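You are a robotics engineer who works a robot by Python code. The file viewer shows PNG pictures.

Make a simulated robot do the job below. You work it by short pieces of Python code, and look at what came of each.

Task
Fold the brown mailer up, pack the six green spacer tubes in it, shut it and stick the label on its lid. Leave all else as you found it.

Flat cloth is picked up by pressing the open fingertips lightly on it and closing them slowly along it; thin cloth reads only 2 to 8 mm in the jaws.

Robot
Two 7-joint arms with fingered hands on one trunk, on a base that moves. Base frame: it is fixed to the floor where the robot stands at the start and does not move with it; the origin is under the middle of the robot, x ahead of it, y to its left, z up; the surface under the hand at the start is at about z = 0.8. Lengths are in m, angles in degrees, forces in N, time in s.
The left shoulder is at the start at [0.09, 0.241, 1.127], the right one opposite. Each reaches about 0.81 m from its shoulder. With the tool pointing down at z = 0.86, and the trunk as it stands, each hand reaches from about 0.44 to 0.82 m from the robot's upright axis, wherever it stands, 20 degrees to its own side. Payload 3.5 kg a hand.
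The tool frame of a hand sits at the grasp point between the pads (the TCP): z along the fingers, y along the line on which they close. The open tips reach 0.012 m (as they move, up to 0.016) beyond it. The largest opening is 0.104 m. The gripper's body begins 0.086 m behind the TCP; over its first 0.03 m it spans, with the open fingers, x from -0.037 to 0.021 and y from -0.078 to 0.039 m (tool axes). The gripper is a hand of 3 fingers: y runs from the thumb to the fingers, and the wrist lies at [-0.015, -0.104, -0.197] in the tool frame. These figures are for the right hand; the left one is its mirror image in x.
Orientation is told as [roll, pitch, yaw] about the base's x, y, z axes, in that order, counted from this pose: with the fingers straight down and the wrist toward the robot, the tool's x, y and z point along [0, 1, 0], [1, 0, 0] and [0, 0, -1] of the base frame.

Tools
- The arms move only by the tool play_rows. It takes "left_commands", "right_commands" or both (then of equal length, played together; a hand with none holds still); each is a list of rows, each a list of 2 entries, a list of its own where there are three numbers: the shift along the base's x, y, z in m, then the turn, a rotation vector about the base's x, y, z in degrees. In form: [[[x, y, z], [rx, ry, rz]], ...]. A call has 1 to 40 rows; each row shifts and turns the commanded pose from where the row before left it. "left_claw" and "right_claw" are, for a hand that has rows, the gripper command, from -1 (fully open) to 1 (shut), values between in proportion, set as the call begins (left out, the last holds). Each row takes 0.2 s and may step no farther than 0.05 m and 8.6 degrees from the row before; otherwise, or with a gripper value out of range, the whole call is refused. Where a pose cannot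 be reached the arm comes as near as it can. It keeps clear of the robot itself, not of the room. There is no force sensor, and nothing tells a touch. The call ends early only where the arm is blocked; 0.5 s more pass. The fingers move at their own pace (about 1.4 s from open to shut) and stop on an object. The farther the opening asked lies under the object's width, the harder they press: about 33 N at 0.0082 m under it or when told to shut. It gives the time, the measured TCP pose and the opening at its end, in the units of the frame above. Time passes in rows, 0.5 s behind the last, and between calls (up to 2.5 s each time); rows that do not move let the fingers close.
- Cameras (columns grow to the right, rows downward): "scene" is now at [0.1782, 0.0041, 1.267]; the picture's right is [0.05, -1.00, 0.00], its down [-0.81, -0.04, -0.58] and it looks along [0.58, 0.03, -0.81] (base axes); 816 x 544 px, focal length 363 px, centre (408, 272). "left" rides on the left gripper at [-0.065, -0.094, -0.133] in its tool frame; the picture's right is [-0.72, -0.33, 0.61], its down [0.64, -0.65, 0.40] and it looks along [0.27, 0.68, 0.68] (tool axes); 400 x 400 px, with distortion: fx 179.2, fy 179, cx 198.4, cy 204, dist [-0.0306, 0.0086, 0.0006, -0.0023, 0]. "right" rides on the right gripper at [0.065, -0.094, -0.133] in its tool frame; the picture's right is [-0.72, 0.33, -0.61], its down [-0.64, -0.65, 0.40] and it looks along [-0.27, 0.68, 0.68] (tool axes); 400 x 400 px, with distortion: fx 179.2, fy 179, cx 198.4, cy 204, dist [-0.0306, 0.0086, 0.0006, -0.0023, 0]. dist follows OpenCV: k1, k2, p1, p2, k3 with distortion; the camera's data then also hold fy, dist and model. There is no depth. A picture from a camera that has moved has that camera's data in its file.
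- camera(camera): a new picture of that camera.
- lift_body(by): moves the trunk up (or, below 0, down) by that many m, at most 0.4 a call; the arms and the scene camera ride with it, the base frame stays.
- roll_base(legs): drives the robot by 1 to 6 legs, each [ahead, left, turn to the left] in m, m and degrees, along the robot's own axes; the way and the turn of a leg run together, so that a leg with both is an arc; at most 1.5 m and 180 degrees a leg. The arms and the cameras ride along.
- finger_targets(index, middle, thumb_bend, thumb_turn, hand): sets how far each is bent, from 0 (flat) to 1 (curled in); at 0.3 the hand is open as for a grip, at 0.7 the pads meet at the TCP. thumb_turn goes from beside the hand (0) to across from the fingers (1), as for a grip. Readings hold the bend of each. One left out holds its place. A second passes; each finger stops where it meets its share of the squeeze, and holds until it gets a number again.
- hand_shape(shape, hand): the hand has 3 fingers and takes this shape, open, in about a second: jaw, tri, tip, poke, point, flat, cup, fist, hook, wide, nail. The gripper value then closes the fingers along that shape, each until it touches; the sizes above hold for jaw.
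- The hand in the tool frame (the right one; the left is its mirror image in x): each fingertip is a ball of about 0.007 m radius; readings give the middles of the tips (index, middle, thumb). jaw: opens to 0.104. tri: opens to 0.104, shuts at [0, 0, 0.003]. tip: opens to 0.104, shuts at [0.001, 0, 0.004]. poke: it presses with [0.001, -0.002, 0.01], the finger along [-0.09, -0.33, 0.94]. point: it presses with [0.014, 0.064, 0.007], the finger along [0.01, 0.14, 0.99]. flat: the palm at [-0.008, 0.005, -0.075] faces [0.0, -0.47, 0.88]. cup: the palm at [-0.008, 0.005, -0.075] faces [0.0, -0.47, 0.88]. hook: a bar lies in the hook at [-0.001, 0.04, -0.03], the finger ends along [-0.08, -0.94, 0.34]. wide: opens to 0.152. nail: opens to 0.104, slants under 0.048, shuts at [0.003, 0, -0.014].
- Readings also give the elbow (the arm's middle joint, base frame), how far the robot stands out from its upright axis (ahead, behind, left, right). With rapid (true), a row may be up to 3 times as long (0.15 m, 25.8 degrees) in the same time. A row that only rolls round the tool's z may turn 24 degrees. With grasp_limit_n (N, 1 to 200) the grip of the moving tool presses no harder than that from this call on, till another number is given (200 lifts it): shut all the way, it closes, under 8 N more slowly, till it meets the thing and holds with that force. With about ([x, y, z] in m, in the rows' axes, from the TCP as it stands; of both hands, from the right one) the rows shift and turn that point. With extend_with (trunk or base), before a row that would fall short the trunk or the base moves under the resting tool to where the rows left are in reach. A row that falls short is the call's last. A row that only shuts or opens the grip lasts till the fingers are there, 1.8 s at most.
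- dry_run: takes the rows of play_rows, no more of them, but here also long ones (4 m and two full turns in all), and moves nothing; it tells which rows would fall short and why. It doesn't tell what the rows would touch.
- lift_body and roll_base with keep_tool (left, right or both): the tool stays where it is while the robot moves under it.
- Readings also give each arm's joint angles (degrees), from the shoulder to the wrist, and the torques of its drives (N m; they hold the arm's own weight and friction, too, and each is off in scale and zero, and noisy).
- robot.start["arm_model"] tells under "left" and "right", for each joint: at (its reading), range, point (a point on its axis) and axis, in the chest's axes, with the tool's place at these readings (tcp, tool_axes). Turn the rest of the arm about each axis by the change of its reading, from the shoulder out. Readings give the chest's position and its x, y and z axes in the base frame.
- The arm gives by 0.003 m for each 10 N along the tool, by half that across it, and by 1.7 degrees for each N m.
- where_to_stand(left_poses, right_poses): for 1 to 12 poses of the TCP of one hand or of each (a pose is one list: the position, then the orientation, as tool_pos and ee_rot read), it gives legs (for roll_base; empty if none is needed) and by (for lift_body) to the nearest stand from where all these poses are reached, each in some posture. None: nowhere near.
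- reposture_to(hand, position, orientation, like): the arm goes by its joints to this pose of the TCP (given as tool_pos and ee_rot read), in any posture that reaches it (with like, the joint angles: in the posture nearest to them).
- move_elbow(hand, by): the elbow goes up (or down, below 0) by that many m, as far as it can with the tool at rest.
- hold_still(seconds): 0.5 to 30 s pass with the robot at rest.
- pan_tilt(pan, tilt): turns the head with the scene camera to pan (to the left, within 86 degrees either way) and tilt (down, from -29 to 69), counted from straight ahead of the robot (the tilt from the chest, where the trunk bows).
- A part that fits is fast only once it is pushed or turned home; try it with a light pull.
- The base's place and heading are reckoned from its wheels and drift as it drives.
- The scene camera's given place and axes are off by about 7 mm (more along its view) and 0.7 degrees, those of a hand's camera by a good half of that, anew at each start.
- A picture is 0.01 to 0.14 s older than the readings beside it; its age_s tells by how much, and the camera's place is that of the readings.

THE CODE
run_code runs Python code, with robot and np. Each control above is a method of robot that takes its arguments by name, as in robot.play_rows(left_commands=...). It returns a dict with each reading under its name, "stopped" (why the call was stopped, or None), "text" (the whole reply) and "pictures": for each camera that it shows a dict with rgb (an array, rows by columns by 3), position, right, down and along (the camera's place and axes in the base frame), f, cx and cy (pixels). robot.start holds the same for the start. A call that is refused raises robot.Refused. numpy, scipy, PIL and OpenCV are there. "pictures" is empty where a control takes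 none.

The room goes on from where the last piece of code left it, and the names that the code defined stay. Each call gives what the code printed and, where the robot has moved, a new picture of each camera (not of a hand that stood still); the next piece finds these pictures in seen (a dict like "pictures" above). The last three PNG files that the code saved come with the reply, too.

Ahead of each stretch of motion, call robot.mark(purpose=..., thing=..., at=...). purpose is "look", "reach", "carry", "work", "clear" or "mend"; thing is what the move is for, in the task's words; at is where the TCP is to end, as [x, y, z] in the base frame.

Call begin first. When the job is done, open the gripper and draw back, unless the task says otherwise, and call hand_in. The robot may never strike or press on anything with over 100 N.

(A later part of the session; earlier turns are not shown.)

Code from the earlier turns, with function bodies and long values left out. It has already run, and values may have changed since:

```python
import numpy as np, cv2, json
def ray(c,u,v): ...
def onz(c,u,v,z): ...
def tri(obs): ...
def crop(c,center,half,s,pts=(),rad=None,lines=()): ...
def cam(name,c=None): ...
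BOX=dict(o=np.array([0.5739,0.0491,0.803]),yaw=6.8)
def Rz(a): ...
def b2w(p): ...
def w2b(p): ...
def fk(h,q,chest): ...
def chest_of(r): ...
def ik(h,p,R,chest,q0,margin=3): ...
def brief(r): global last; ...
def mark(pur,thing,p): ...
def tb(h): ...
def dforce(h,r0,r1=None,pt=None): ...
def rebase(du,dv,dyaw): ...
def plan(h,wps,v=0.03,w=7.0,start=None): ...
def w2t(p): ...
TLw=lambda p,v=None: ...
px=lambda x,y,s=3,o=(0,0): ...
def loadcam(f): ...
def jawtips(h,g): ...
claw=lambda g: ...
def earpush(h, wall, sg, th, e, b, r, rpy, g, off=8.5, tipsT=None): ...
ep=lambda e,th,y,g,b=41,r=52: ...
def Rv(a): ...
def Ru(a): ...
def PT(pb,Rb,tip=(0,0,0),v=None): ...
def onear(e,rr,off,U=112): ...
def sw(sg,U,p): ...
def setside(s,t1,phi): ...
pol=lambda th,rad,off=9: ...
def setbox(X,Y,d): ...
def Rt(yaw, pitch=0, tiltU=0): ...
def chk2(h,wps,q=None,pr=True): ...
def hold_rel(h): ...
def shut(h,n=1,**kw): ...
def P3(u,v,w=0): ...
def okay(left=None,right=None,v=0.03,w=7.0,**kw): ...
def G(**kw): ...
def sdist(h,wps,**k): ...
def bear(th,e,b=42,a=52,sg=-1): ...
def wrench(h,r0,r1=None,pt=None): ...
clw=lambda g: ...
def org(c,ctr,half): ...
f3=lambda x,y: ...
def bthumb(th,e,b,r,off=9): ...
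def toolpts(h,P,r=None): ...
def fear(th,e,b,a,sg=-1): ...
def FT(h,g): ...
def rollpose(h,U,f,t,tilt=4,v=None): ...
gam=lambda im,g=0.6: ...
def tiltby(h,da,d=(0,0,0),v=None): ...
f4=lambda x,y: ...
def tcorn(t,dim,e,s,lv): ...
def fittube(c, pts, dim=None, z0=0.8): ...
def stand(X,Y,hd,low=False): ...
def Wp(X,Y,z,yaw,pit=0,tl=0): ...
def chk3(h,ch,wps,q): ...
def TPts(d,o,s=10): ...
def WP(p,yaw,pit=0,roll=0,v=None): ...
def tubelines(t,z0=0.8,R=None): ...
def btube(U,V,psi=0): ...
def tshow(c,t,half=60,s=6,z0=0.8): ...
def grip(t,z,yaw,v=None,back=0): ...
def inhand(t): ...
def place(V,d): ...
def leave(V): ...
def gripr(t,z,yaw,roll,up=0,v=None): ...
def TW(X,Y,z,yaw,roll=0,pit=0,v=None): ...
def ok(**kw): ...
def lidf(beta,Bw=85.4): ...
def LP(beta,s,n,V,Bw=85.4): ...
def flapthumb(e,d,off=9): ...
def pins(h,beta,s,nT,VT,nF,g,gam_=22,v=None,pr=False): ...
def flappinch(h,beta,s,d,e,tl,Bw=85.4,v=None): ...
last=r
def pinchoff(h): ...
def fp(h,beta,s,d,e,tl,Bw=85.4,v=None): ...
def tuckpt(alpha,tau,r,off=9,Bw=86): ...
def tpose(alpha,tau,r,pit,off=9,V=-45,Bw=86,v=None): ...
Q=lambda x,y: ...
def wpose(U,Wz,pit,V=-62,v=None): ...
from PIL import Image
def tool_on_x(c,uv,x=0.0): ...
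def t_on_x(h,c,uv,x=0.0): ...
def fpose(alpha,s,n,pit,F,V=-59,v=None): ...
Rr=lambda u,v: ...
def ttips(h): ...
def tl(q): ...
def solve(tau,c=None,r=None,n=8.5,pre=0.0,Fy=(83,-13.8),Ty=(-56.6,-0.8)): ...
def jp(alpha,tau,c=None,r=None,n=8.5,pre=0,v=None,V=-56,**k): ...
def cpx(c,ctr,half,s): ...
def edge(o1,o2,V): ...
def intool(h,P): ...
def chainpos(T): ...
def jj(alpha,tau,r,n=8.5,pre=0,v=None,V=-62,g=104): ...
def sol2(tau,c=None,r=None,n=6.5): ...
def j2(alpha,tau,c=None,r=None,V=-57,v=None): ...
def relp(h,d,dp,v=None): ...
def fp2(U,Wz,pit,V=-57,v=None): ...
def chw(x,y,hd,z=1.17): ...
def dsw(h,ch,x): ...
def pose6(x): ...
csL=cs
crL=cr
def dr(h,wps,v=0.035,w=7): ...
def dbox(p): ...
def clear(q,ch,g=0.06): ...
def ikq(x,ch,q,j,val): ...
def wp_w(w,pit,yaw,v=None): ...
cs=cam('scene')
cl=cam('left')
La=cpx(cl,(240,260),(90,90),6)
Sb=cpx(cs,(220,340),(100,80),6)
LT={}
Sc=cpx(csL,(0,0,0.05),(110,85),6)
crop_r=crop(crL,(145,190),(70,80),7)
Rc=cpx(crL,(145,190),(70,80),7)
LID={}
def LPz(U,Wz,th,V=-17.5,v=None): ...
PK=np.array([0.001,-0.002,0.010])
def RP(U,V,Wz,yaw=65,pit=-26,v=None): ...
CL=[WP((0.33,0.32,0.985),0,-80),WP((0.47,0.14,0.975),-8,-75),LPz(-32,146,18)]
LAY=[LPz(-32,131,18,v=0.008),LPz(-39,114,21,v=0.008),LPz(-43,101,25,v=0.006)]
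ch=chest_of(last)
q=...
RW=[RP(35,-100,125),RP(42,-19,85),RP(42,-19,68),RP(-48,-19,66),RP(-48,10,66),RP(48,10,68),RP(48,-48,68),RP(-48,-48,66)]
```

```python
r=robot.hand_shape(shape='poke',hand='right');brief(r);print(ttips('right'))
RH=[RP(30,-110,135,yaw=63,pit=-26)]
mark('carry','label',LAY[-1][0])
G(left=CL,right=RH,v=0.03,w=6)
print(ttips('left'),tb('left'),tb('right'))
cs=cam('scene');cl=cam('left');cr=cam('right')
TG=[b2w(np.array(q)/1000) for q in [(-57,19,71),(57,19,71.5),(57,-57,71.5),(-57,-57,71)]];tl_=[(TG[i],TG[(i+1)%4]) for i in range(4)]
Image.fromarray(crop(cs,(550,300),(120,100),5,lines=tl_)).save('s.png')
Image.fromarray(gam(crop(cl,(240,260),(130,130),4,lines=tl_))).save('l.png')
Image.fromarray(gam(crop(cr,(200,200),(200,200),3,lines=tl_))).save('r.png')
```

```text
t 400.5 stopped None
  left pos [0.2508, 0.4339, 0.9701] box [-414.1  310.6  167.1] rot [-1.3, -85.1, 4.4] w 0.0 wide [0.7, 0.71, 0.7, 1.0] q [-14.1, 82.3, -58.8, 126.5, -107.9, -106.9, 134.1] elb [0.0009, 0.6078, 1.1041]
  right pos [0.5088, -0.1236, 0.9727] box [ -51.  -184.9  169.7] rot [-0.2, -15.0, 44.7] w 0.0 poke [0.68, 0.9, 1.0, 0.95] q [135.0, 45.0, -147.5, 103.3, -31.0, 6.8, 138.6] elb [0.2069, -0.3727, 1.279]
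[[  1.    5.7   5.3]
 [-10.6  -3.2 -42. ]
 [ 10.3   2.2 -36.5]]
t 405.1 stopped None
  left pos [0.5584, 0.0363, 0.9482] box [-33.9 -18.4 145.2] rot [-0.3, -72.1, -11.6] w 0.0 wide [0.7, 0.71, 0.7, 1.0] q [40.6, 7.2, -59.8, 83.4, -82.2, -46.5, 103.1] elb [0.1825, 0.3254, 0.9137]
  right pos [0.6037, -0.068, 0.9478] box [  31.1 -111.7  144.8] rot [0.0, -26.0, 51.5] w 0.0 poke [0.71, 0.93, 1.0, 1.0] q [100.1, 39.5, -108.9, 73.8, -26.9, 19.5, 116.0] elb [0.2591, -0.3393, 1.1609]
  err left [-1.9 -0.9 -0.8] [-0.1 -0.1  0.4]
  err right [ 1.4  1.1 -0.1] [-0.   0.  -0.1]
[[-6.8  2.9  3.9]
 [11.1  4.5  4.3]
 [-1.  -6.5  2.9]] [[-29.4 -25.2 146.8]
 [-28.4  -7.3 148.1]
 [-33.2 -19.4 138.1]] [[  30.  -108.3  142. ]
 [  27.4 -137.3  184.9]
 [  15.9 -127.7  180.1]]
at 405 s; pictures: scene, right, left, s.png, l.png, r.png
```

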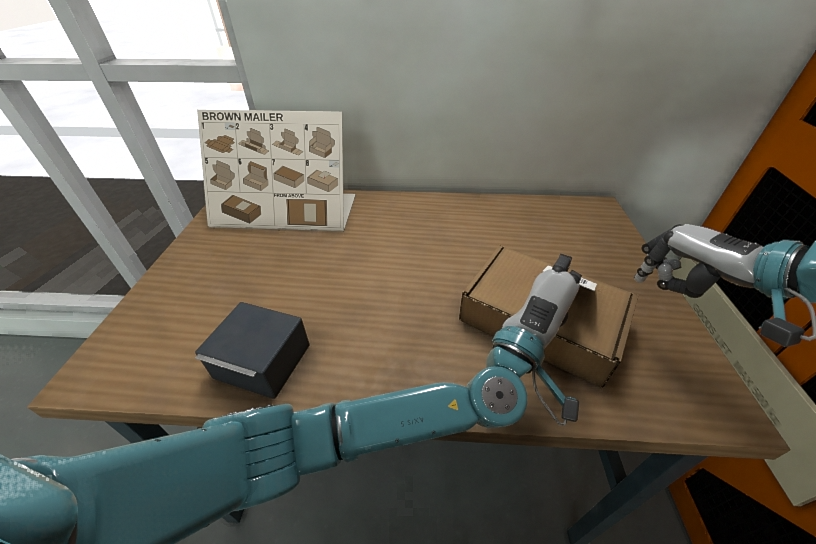

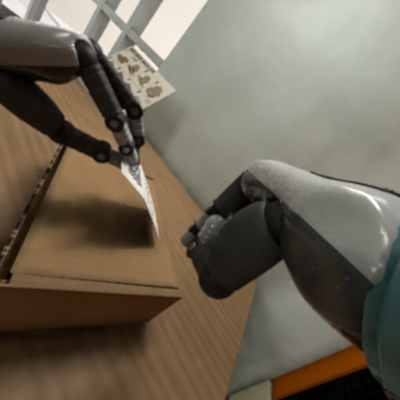

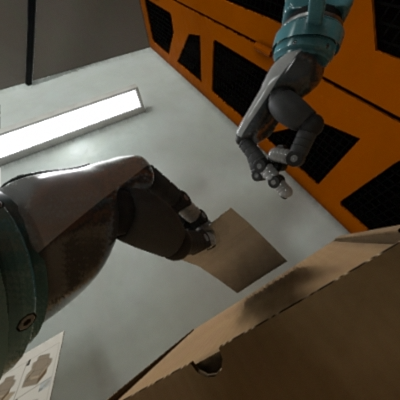

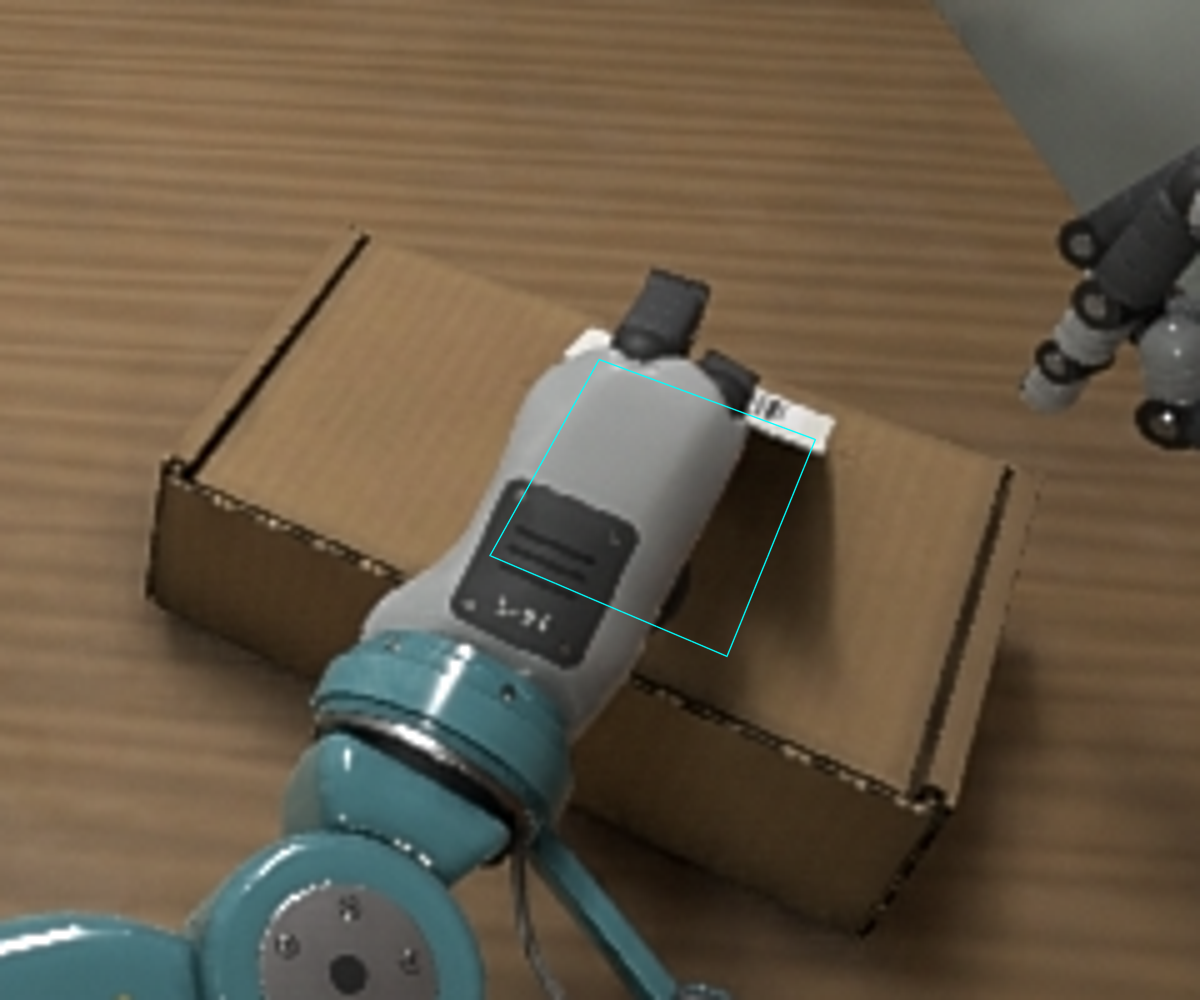

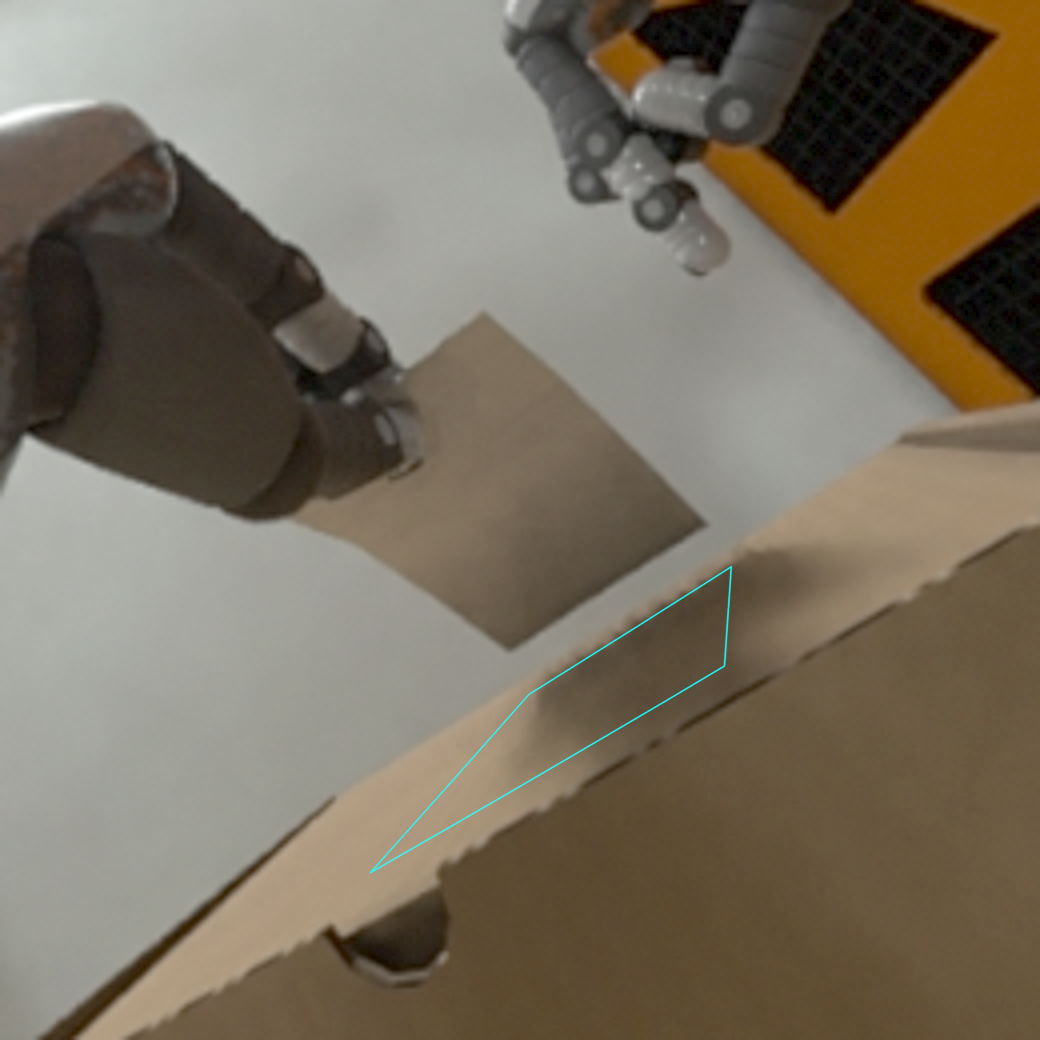

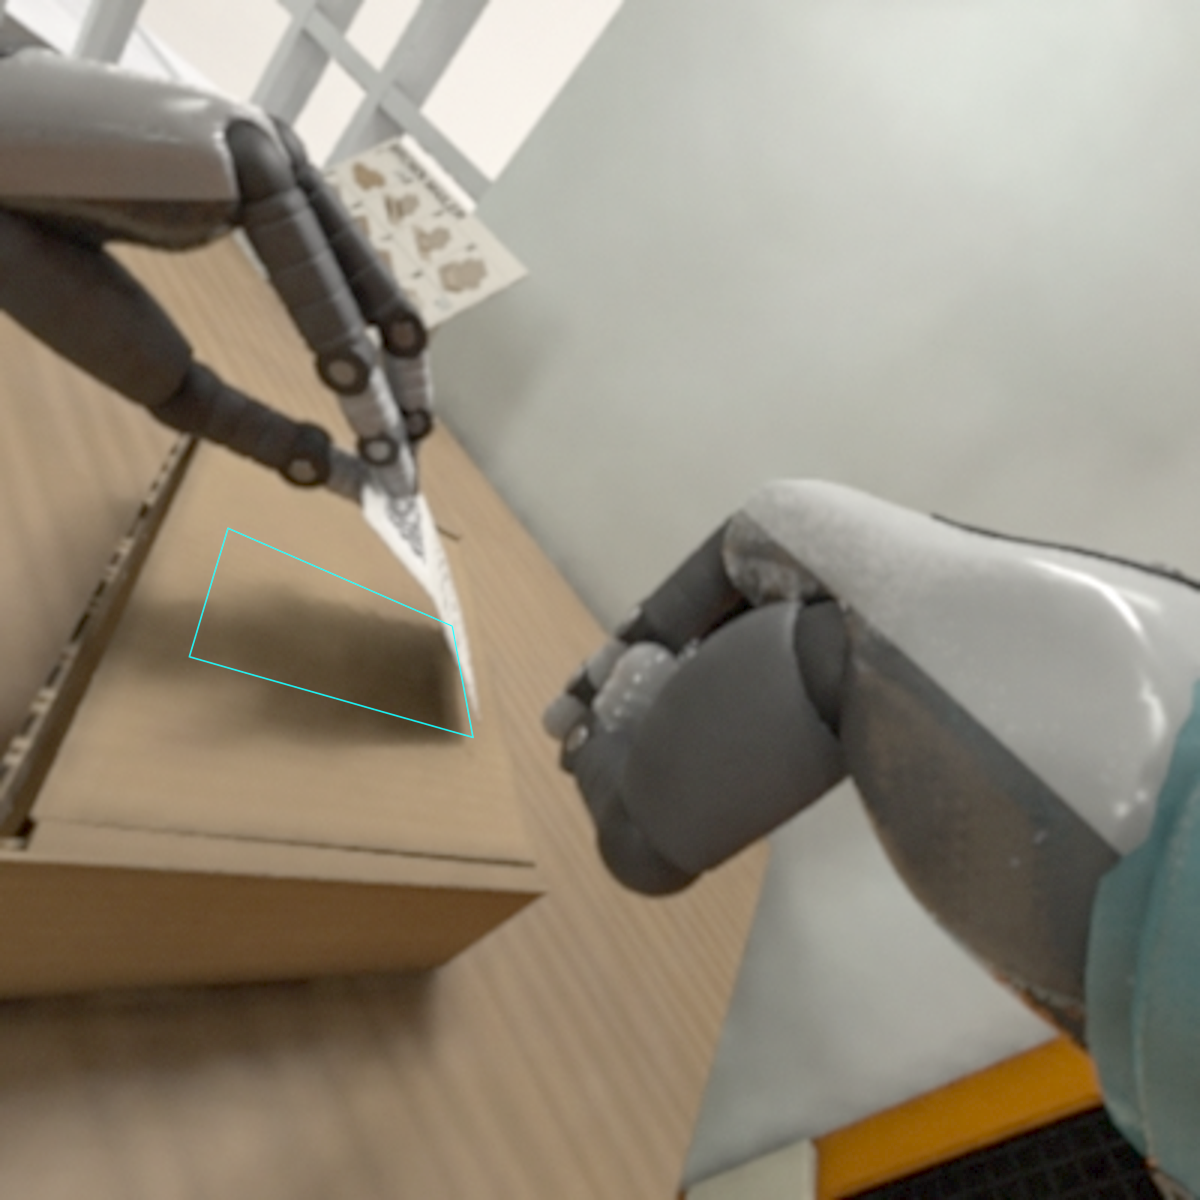

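```python
La=cpx(cl,(240,260),(130,130),4);Ra=cpx(cr,(200,200),(200,200),3);Sb=cpx(cs,(550,300),(120,100),5)
for nm,o in [('BR',[(cl,*La(708,524)),(cr,*Ra(478,718))]),('FR',[(cl,*La(484,310)),(cr,*Ra(362,510)),(cs,*Sb(822,455))])]:
    p,e=tri(o);print(nm,(w2b(p)*1000).round(1),e,intool('left',p))
d=ray(cl,*La(510,652));pz=w2b(tri([(cl,*La(708,524)),(cr,*Ra(478,718))])[0])[2]+0.803
# far left corner: along its ray, 76 mm from the far right one
BRw=tri([(cl,*La(708,524)),(cr,*Ra(478,718))])[0]
ts=np.linspace(0.15,0.35,2001);P=cl['position']+ts[:,None]*d;dd=np.linalg.norm(P-BRw,axis=1)-0.076
for i in np.where(np.diff(np.sign(dd))!=0)[0]: print('BL',(w2b(P[i])*1000).round(1))
for nm,uv in [('dj',(303,455)),('dj low',(298,487)),('mj',(175,392)),('mj low',(150,408)),('bulge low',(40,340))]:
    o=cr['position'];d=ray(cr,*Ra(*uv));ob=w2b(o);db=Rz(BOX['yaw']).T@d;t=(-0.019-ob[1])/db[1];p=o+t*d;print(nm,(w2b(p)*1000).round(),intool('left',p))
```

```text
BR [ 48.7 -59.7  85.1] [array([-0.7, -0.1]), array([-0.2,  0.5])] [-40.5 -31.8  97.5]
FR [-42.5 -57.9 147.6] [array([-0.8,  0.4]), array([-0.1,  0.4]), array([0.5, 0.1])] [-39.6  -0.3  -8.6]
BL [-7.  -8.  87.2]
BL [54.8 16.  84.7]
dj [-56. -19. 136.] [ -0.8 -15.9 -18.3]
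dj low [-52. -19. 124.] [ -0.7 -25.6 -10.6]
mj [-93. -19. 133.] [ -1.1 -29.5 -52. ]
mj low [-96. -19. 125.] [ -1.1 -38.6 -52.3]
bulge low [-121.  -19.  127.] [ -1.3 -43.8 -77.3]
at 405 s; pictures: none, as the robot has not moved
```

```python
LAY=[LPz(-27,137,18,V=-15.5,v=0.006),LPz(-27.5,131,18,V=-15.5,v=0.006),LPz(-36.5,116,18.5,V=-16,v=0.008),LPz(-44,99,20,V=-16,v=0.007)]
RH2=[RP(40,-70,118,pit=-28),RP(42,-22,92,pit=-30),RP(42,-19,82,pit=-30)]
mark('carry','label',LAY[-1][0])
G(left=LAY,right=RH2,v=0.015)
print(ttips('left'),tb('left'),tb('right'))
cs=cam('scene');cl=cam('left');cr=cam('right')
Image.fromarray(crop(cs,(550,300),(120,100),5,lines=tl_)).save('s.png')
Image.fromarray(gam(crop(cl,(240,240),(100,100),5,lines=tl_))).save('l.png')
Image.fromarray(gam(crop(cr,(150,200),(150,150),4,lines=tl_))).save('r.png')
```

```text
t 407.2 stopped None
  left pos [0.5474, 0.042, 0.9002] box [-45.9 -15.   97.2] rot [-0.8, -70.2, -11.2] w 0.0 wide [0.7, 0.71, 0.7, 1.0] q [38.0, 7.7, -62.2, 79.1, -87.1, -48.4, 110.2] elb [0.1731, 0.3278, 0.9069]
  right pos [0.6319, 0.0194, 0.8953] box [ 41.4 -20.4  92.3] rot [0.2, -30.0, 53.6] w 0.0 poke [0.71, 0.93, 1.0, 1.0] q [85.8, 23.4, -96.7, 55.3, -24.3, 20.5, 103.9] elb [0.2913, -0.2619, 1.0977]
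  err left [-1.9  1.  -1.8] [-0.3 -0.1  0.3]
  err right [-0.1  1.9  0.6] [0.1 0.1 0.1]
[[-6.8  2.9  3.9]
 [11.1  4.5  4.3]
 [-1.  -6.5  2.9]] [[-41.3 -21.8  98.6]
 [-40.2  -3.9  99.9]
 [-45.3 -16.   90.1]] [[ 40.3 -16.9  89.7]
 [ 37.7 -48.7 130.6]
 [ 26.  -39.3 126. ]]
at 407 s; pictures: scene, right, left, s.png, l.png, r.png
```

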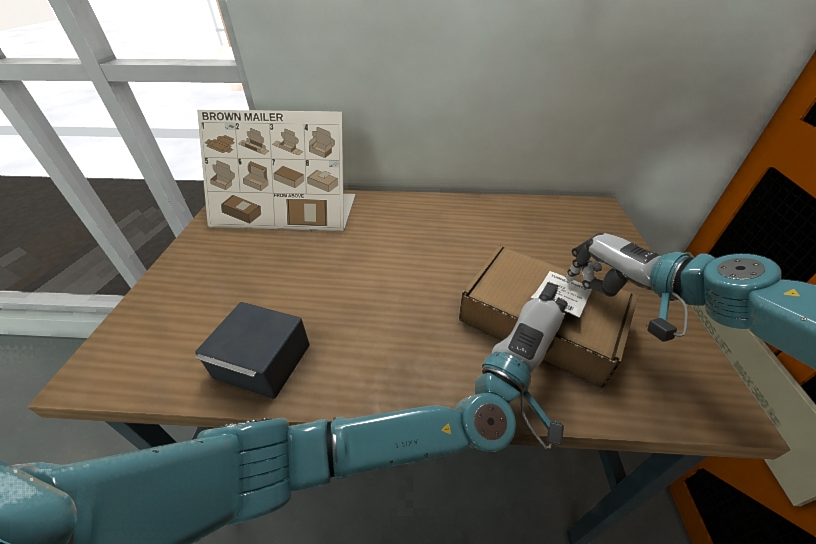

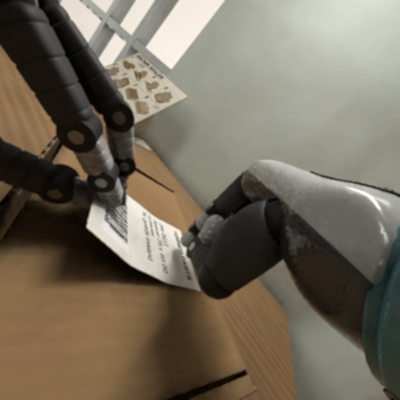

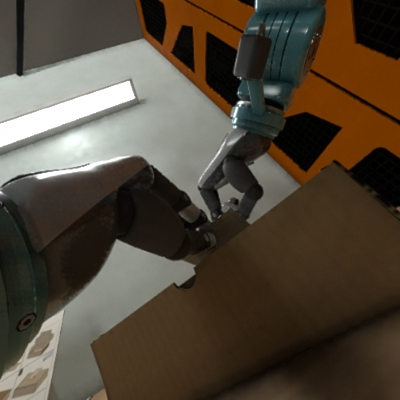

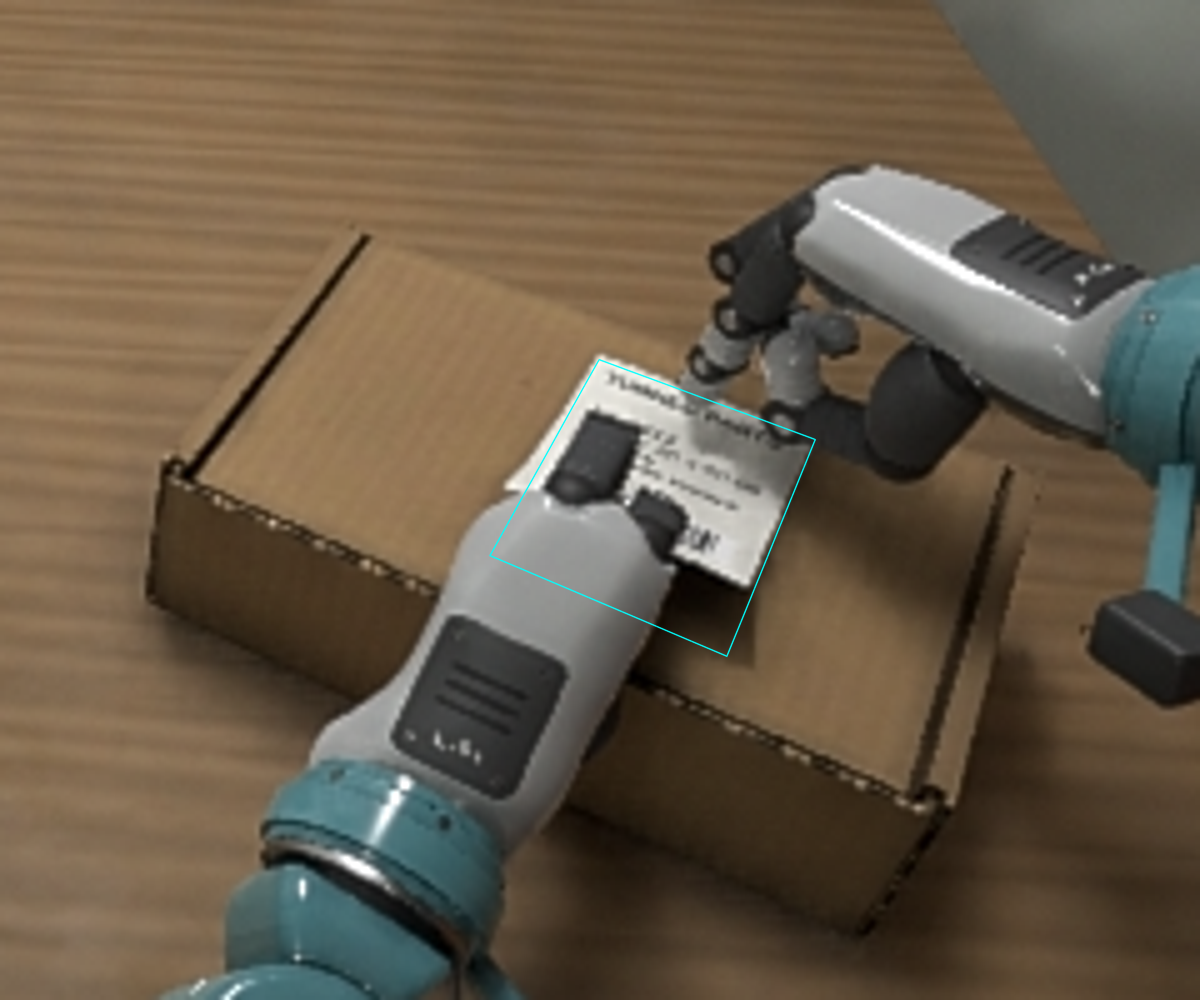

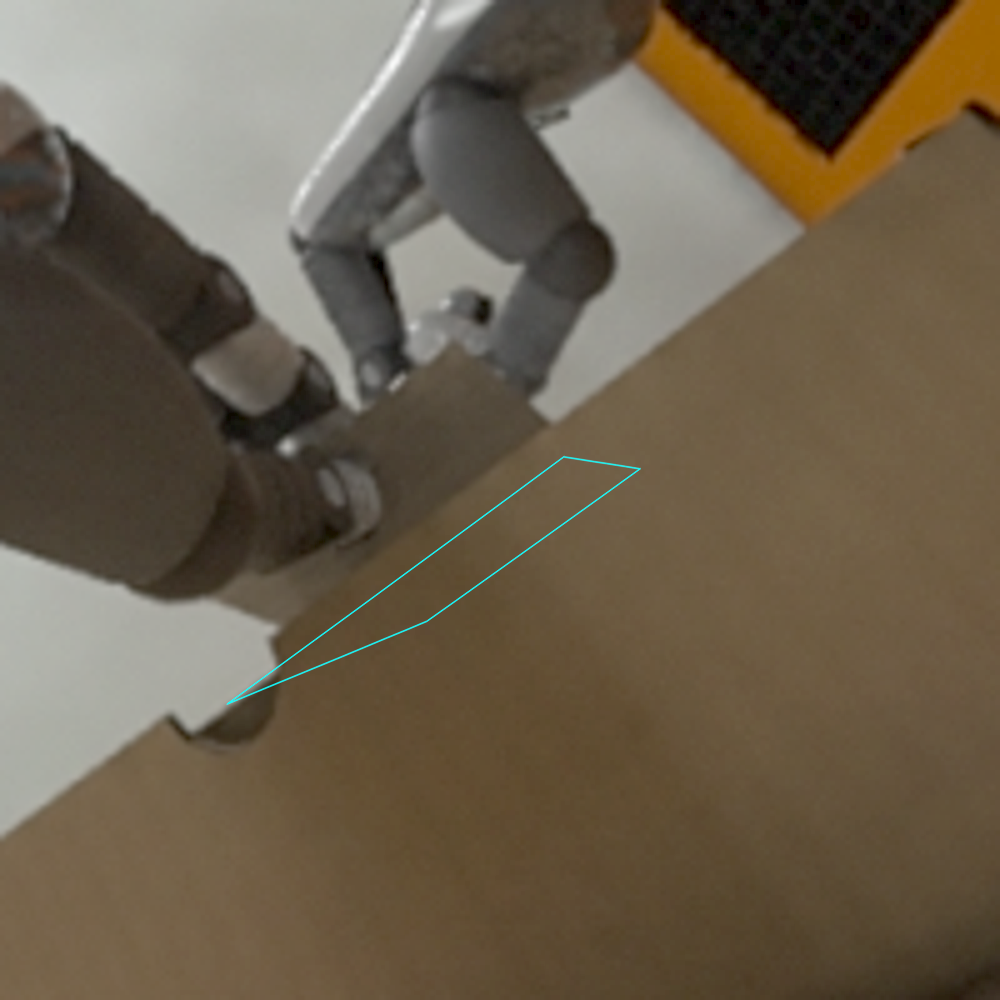

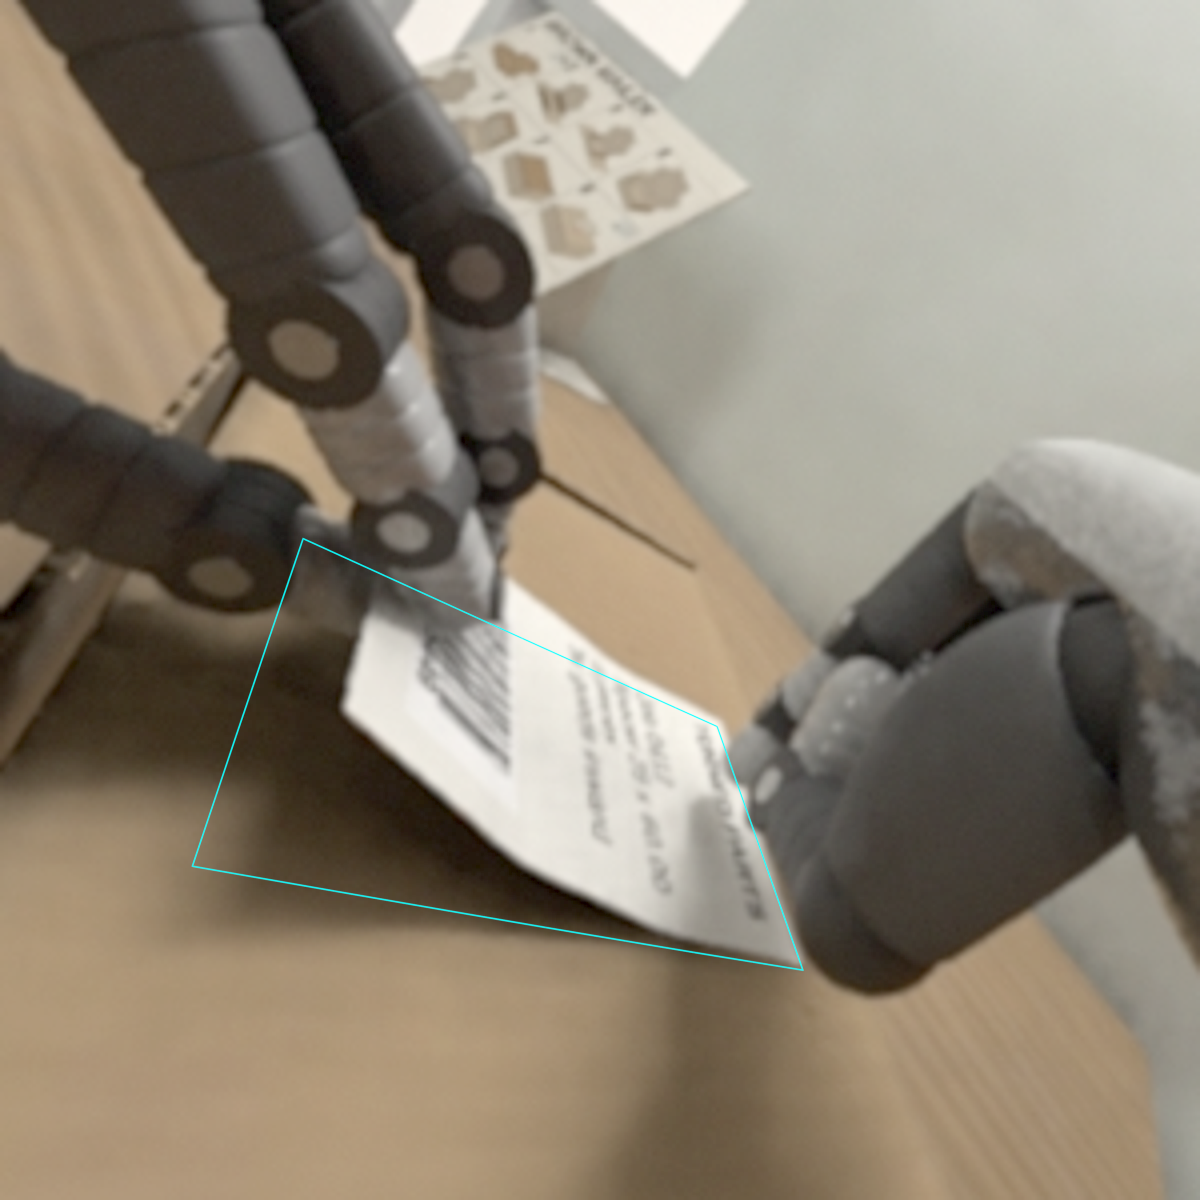

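```python
PR=[RP(42,-19.5,72,pit=-30,v=0.006),RP(42,-19.5,66,pit=-30,v=0.002)]
mark('work','label',PR[-1][0])
rR0=last
G(right=PR)
print(tb('right'),dforce('right',rR0),ttips('right'))
cs=cam('scene');cr=cam('right')
Image.fromarray(crop(cs,(550,300),(120,100),5,lines=tl_)).save('s.png')
Image.fromarray(gam(crop(cr,(150,200),(150,150),4,lines=tl_))).save('r.png')
```

```text
t 408.6 stopped None
  left pos [0.5473, 0.0417, 0.9004] box [-45.9 -15.3  97.4] rot [-0.7, -70.2, -11.2] w 0.0 wide [0.7, 0.71, 0.7, 1.0] q [38.0, 7.6, -62.2, 79.0, -87.1, -48.4, 110.2] elb [0.1716, 0.3279, 0.9066]
  right pos [0.6317, 0.0176, 0.8835] box [ 41.6 -22.2  80.5] rot [0.2, -30.2, 53.6] w 0.0 poke [0.71, 0.93, 1.0, 1.0] q [83.5, 22.5, -94.7, 52.7, -24.0, 21.6, 101.3] elb [0.2898, -0.2602, 1.0857]
  err right [0.1 0.6 4.8] [0.3 0.  0.1]
[[ 40.5 -18.7  77.9]
 [ 37.8 -50.6 118.7]
 [ 26.1 -41.2 114.1]] [ 0.8 -0.4 -4.3] [[  2.5   1.1   3.6]
 [ -8.4  -4.4 -46.8]
 [  6.2  -3.6 -41. ]]
at 409 s; pictures: scene, right, s.png, r.png
```

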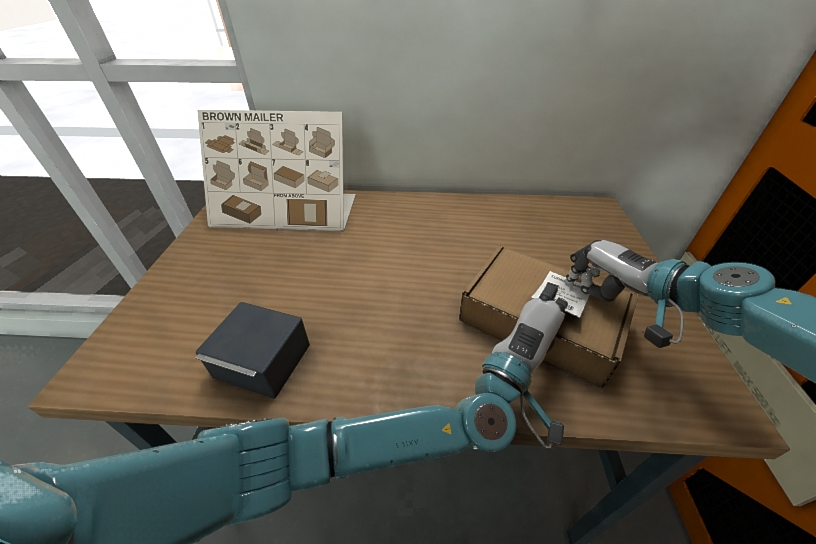

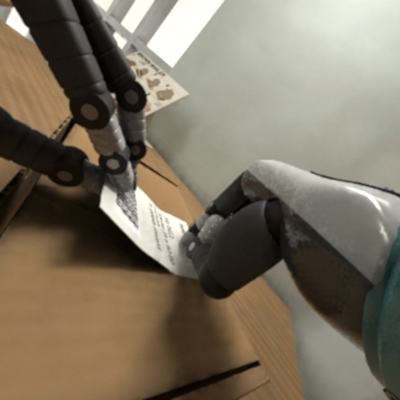

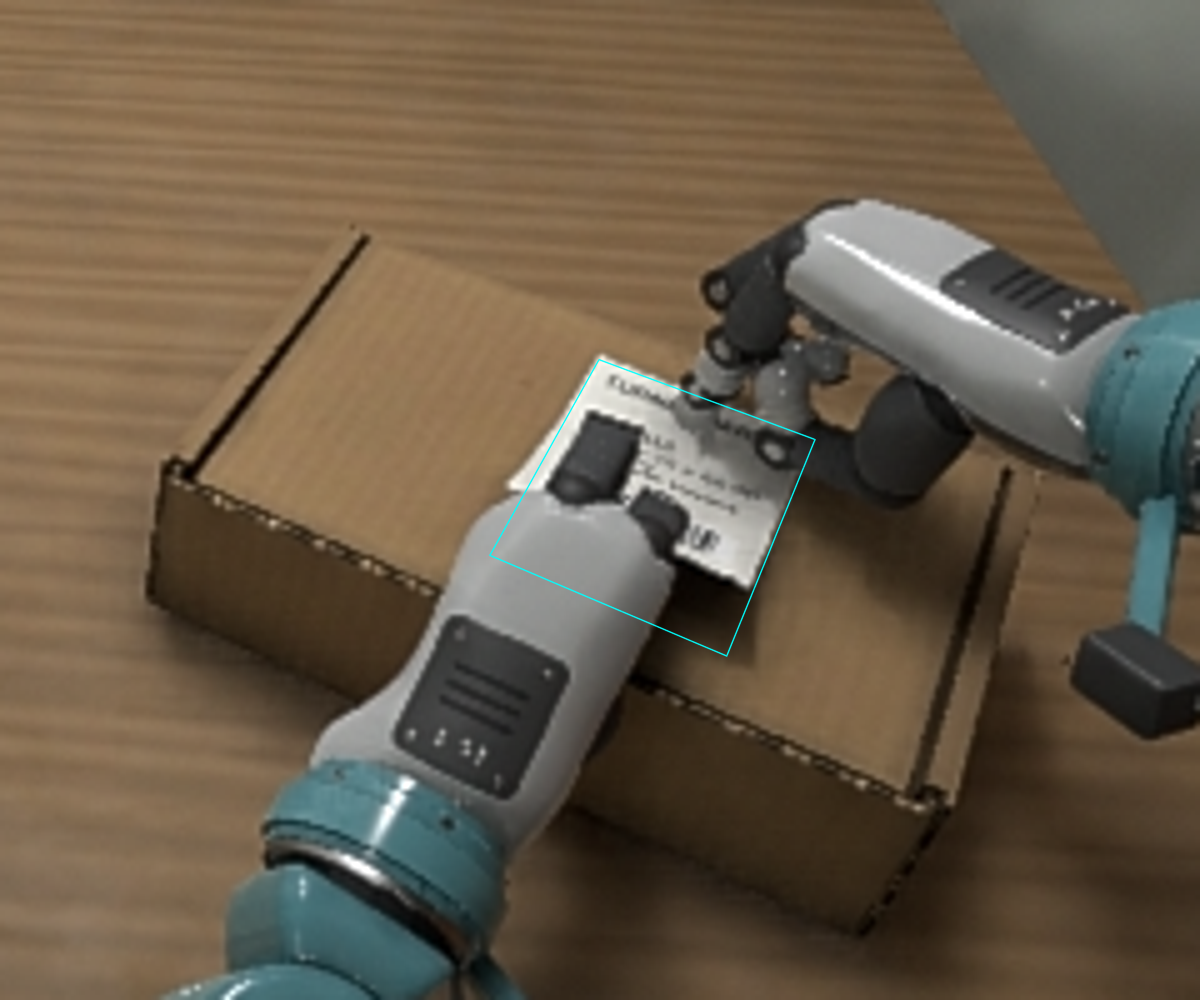

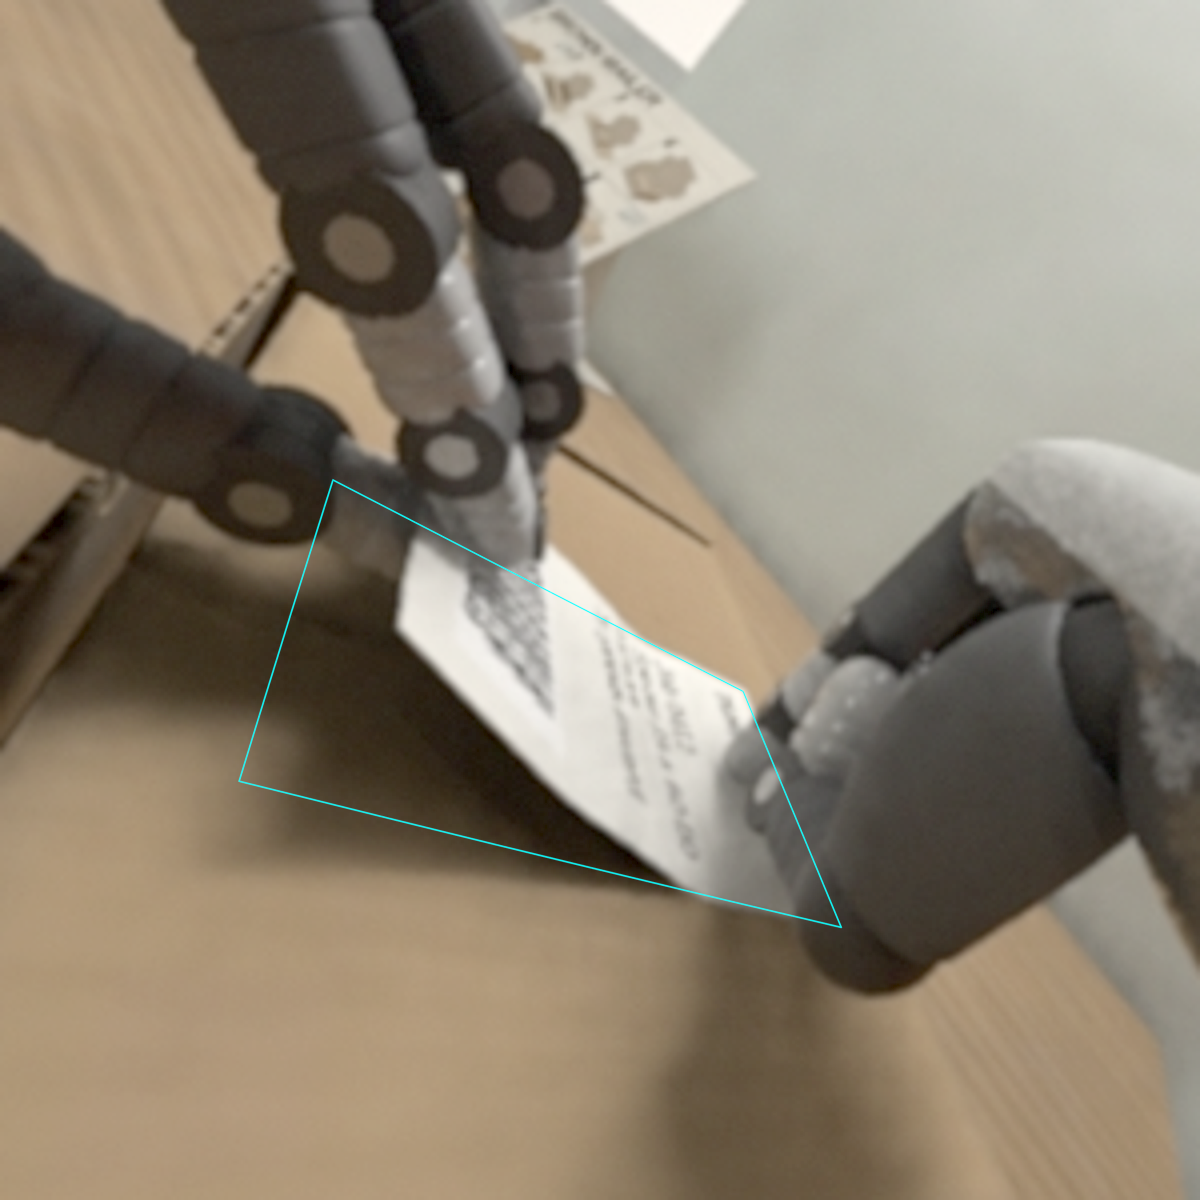

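```python
LO=[LPz(-44.3,102,20,V=-16,v=0.0012),LPz(-62,102,20.5,V=-16,v=0.007),LPz(-90,104,22,V=-14,v=0.015),LPz(-170,135,26,V=130,v=0.035)]
print(ok(left=LO)); chk2('left',LO)
mark('clear','label',LO[-1][0])
G(left=LO[:3],left_claw=clw(10))
cs=cam('scene');cr=cam('right');cl=cam('left')
Image.fromarray(crop(cs,(550,300),(120,100),5,lines=tl_)).save('s.png')
Image.fromarray(gam(crop(cr,(150,200),(150,150),4,lines=tl_))).save('r.png')
```

```text
(True, '')
    l [-44. -16. 102.] [ 38.   8. -62.  80. -86. -48. 109.] 0.0 elb [-0.1   0.7   0.11]
    l [-62. -16. 102.] [ 36.   9. -62.  85. -85. -48. 105.] 0.0 elb [-0.11  0.71  0.1 ]
    l [-90. -14. 104.] [ 32.  12. -62.  93. -81. -49.  99.] 0.0 elb [-0.12  0.73  0.09]
    l [-170.  130.  135.] [ 24.  44. -55. 123. -67. -49.  97.] 0.0 elb [-0.12  0.89  0.14]
t 411.2 stopped None
  left pos [0.5036, 0.0519, 0.906] box [-90.7 -13.9 103. ] rot [-0.5, -68.0, -12.0] w 0.0127 wide [0.66, 0.66, 0.64, 1.0] q [31.4, 12.2, -61.2, 92.7, -82.3, -48.5, 99.7] elb [0.1396, 0.35, 0.8909]
  right pos [0.6306, 0.0166, 0.8818] box [ 40.7 -23.4  78.8] rot [0.2, -30.2, 53.6] w 0.0 poke [0.71, 0.93, 1.0, 1.0] q [83.4, 22.7, -94.7, 53.0, -24.1, 21.5, 101.2] elb [0.2915, -0.259, 1.0846]
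  err left [-0.7  0.1 -1. ] [-0.2  0.  -0.2]
at 411 s; pictures: scene, left, s.png, r.png
```

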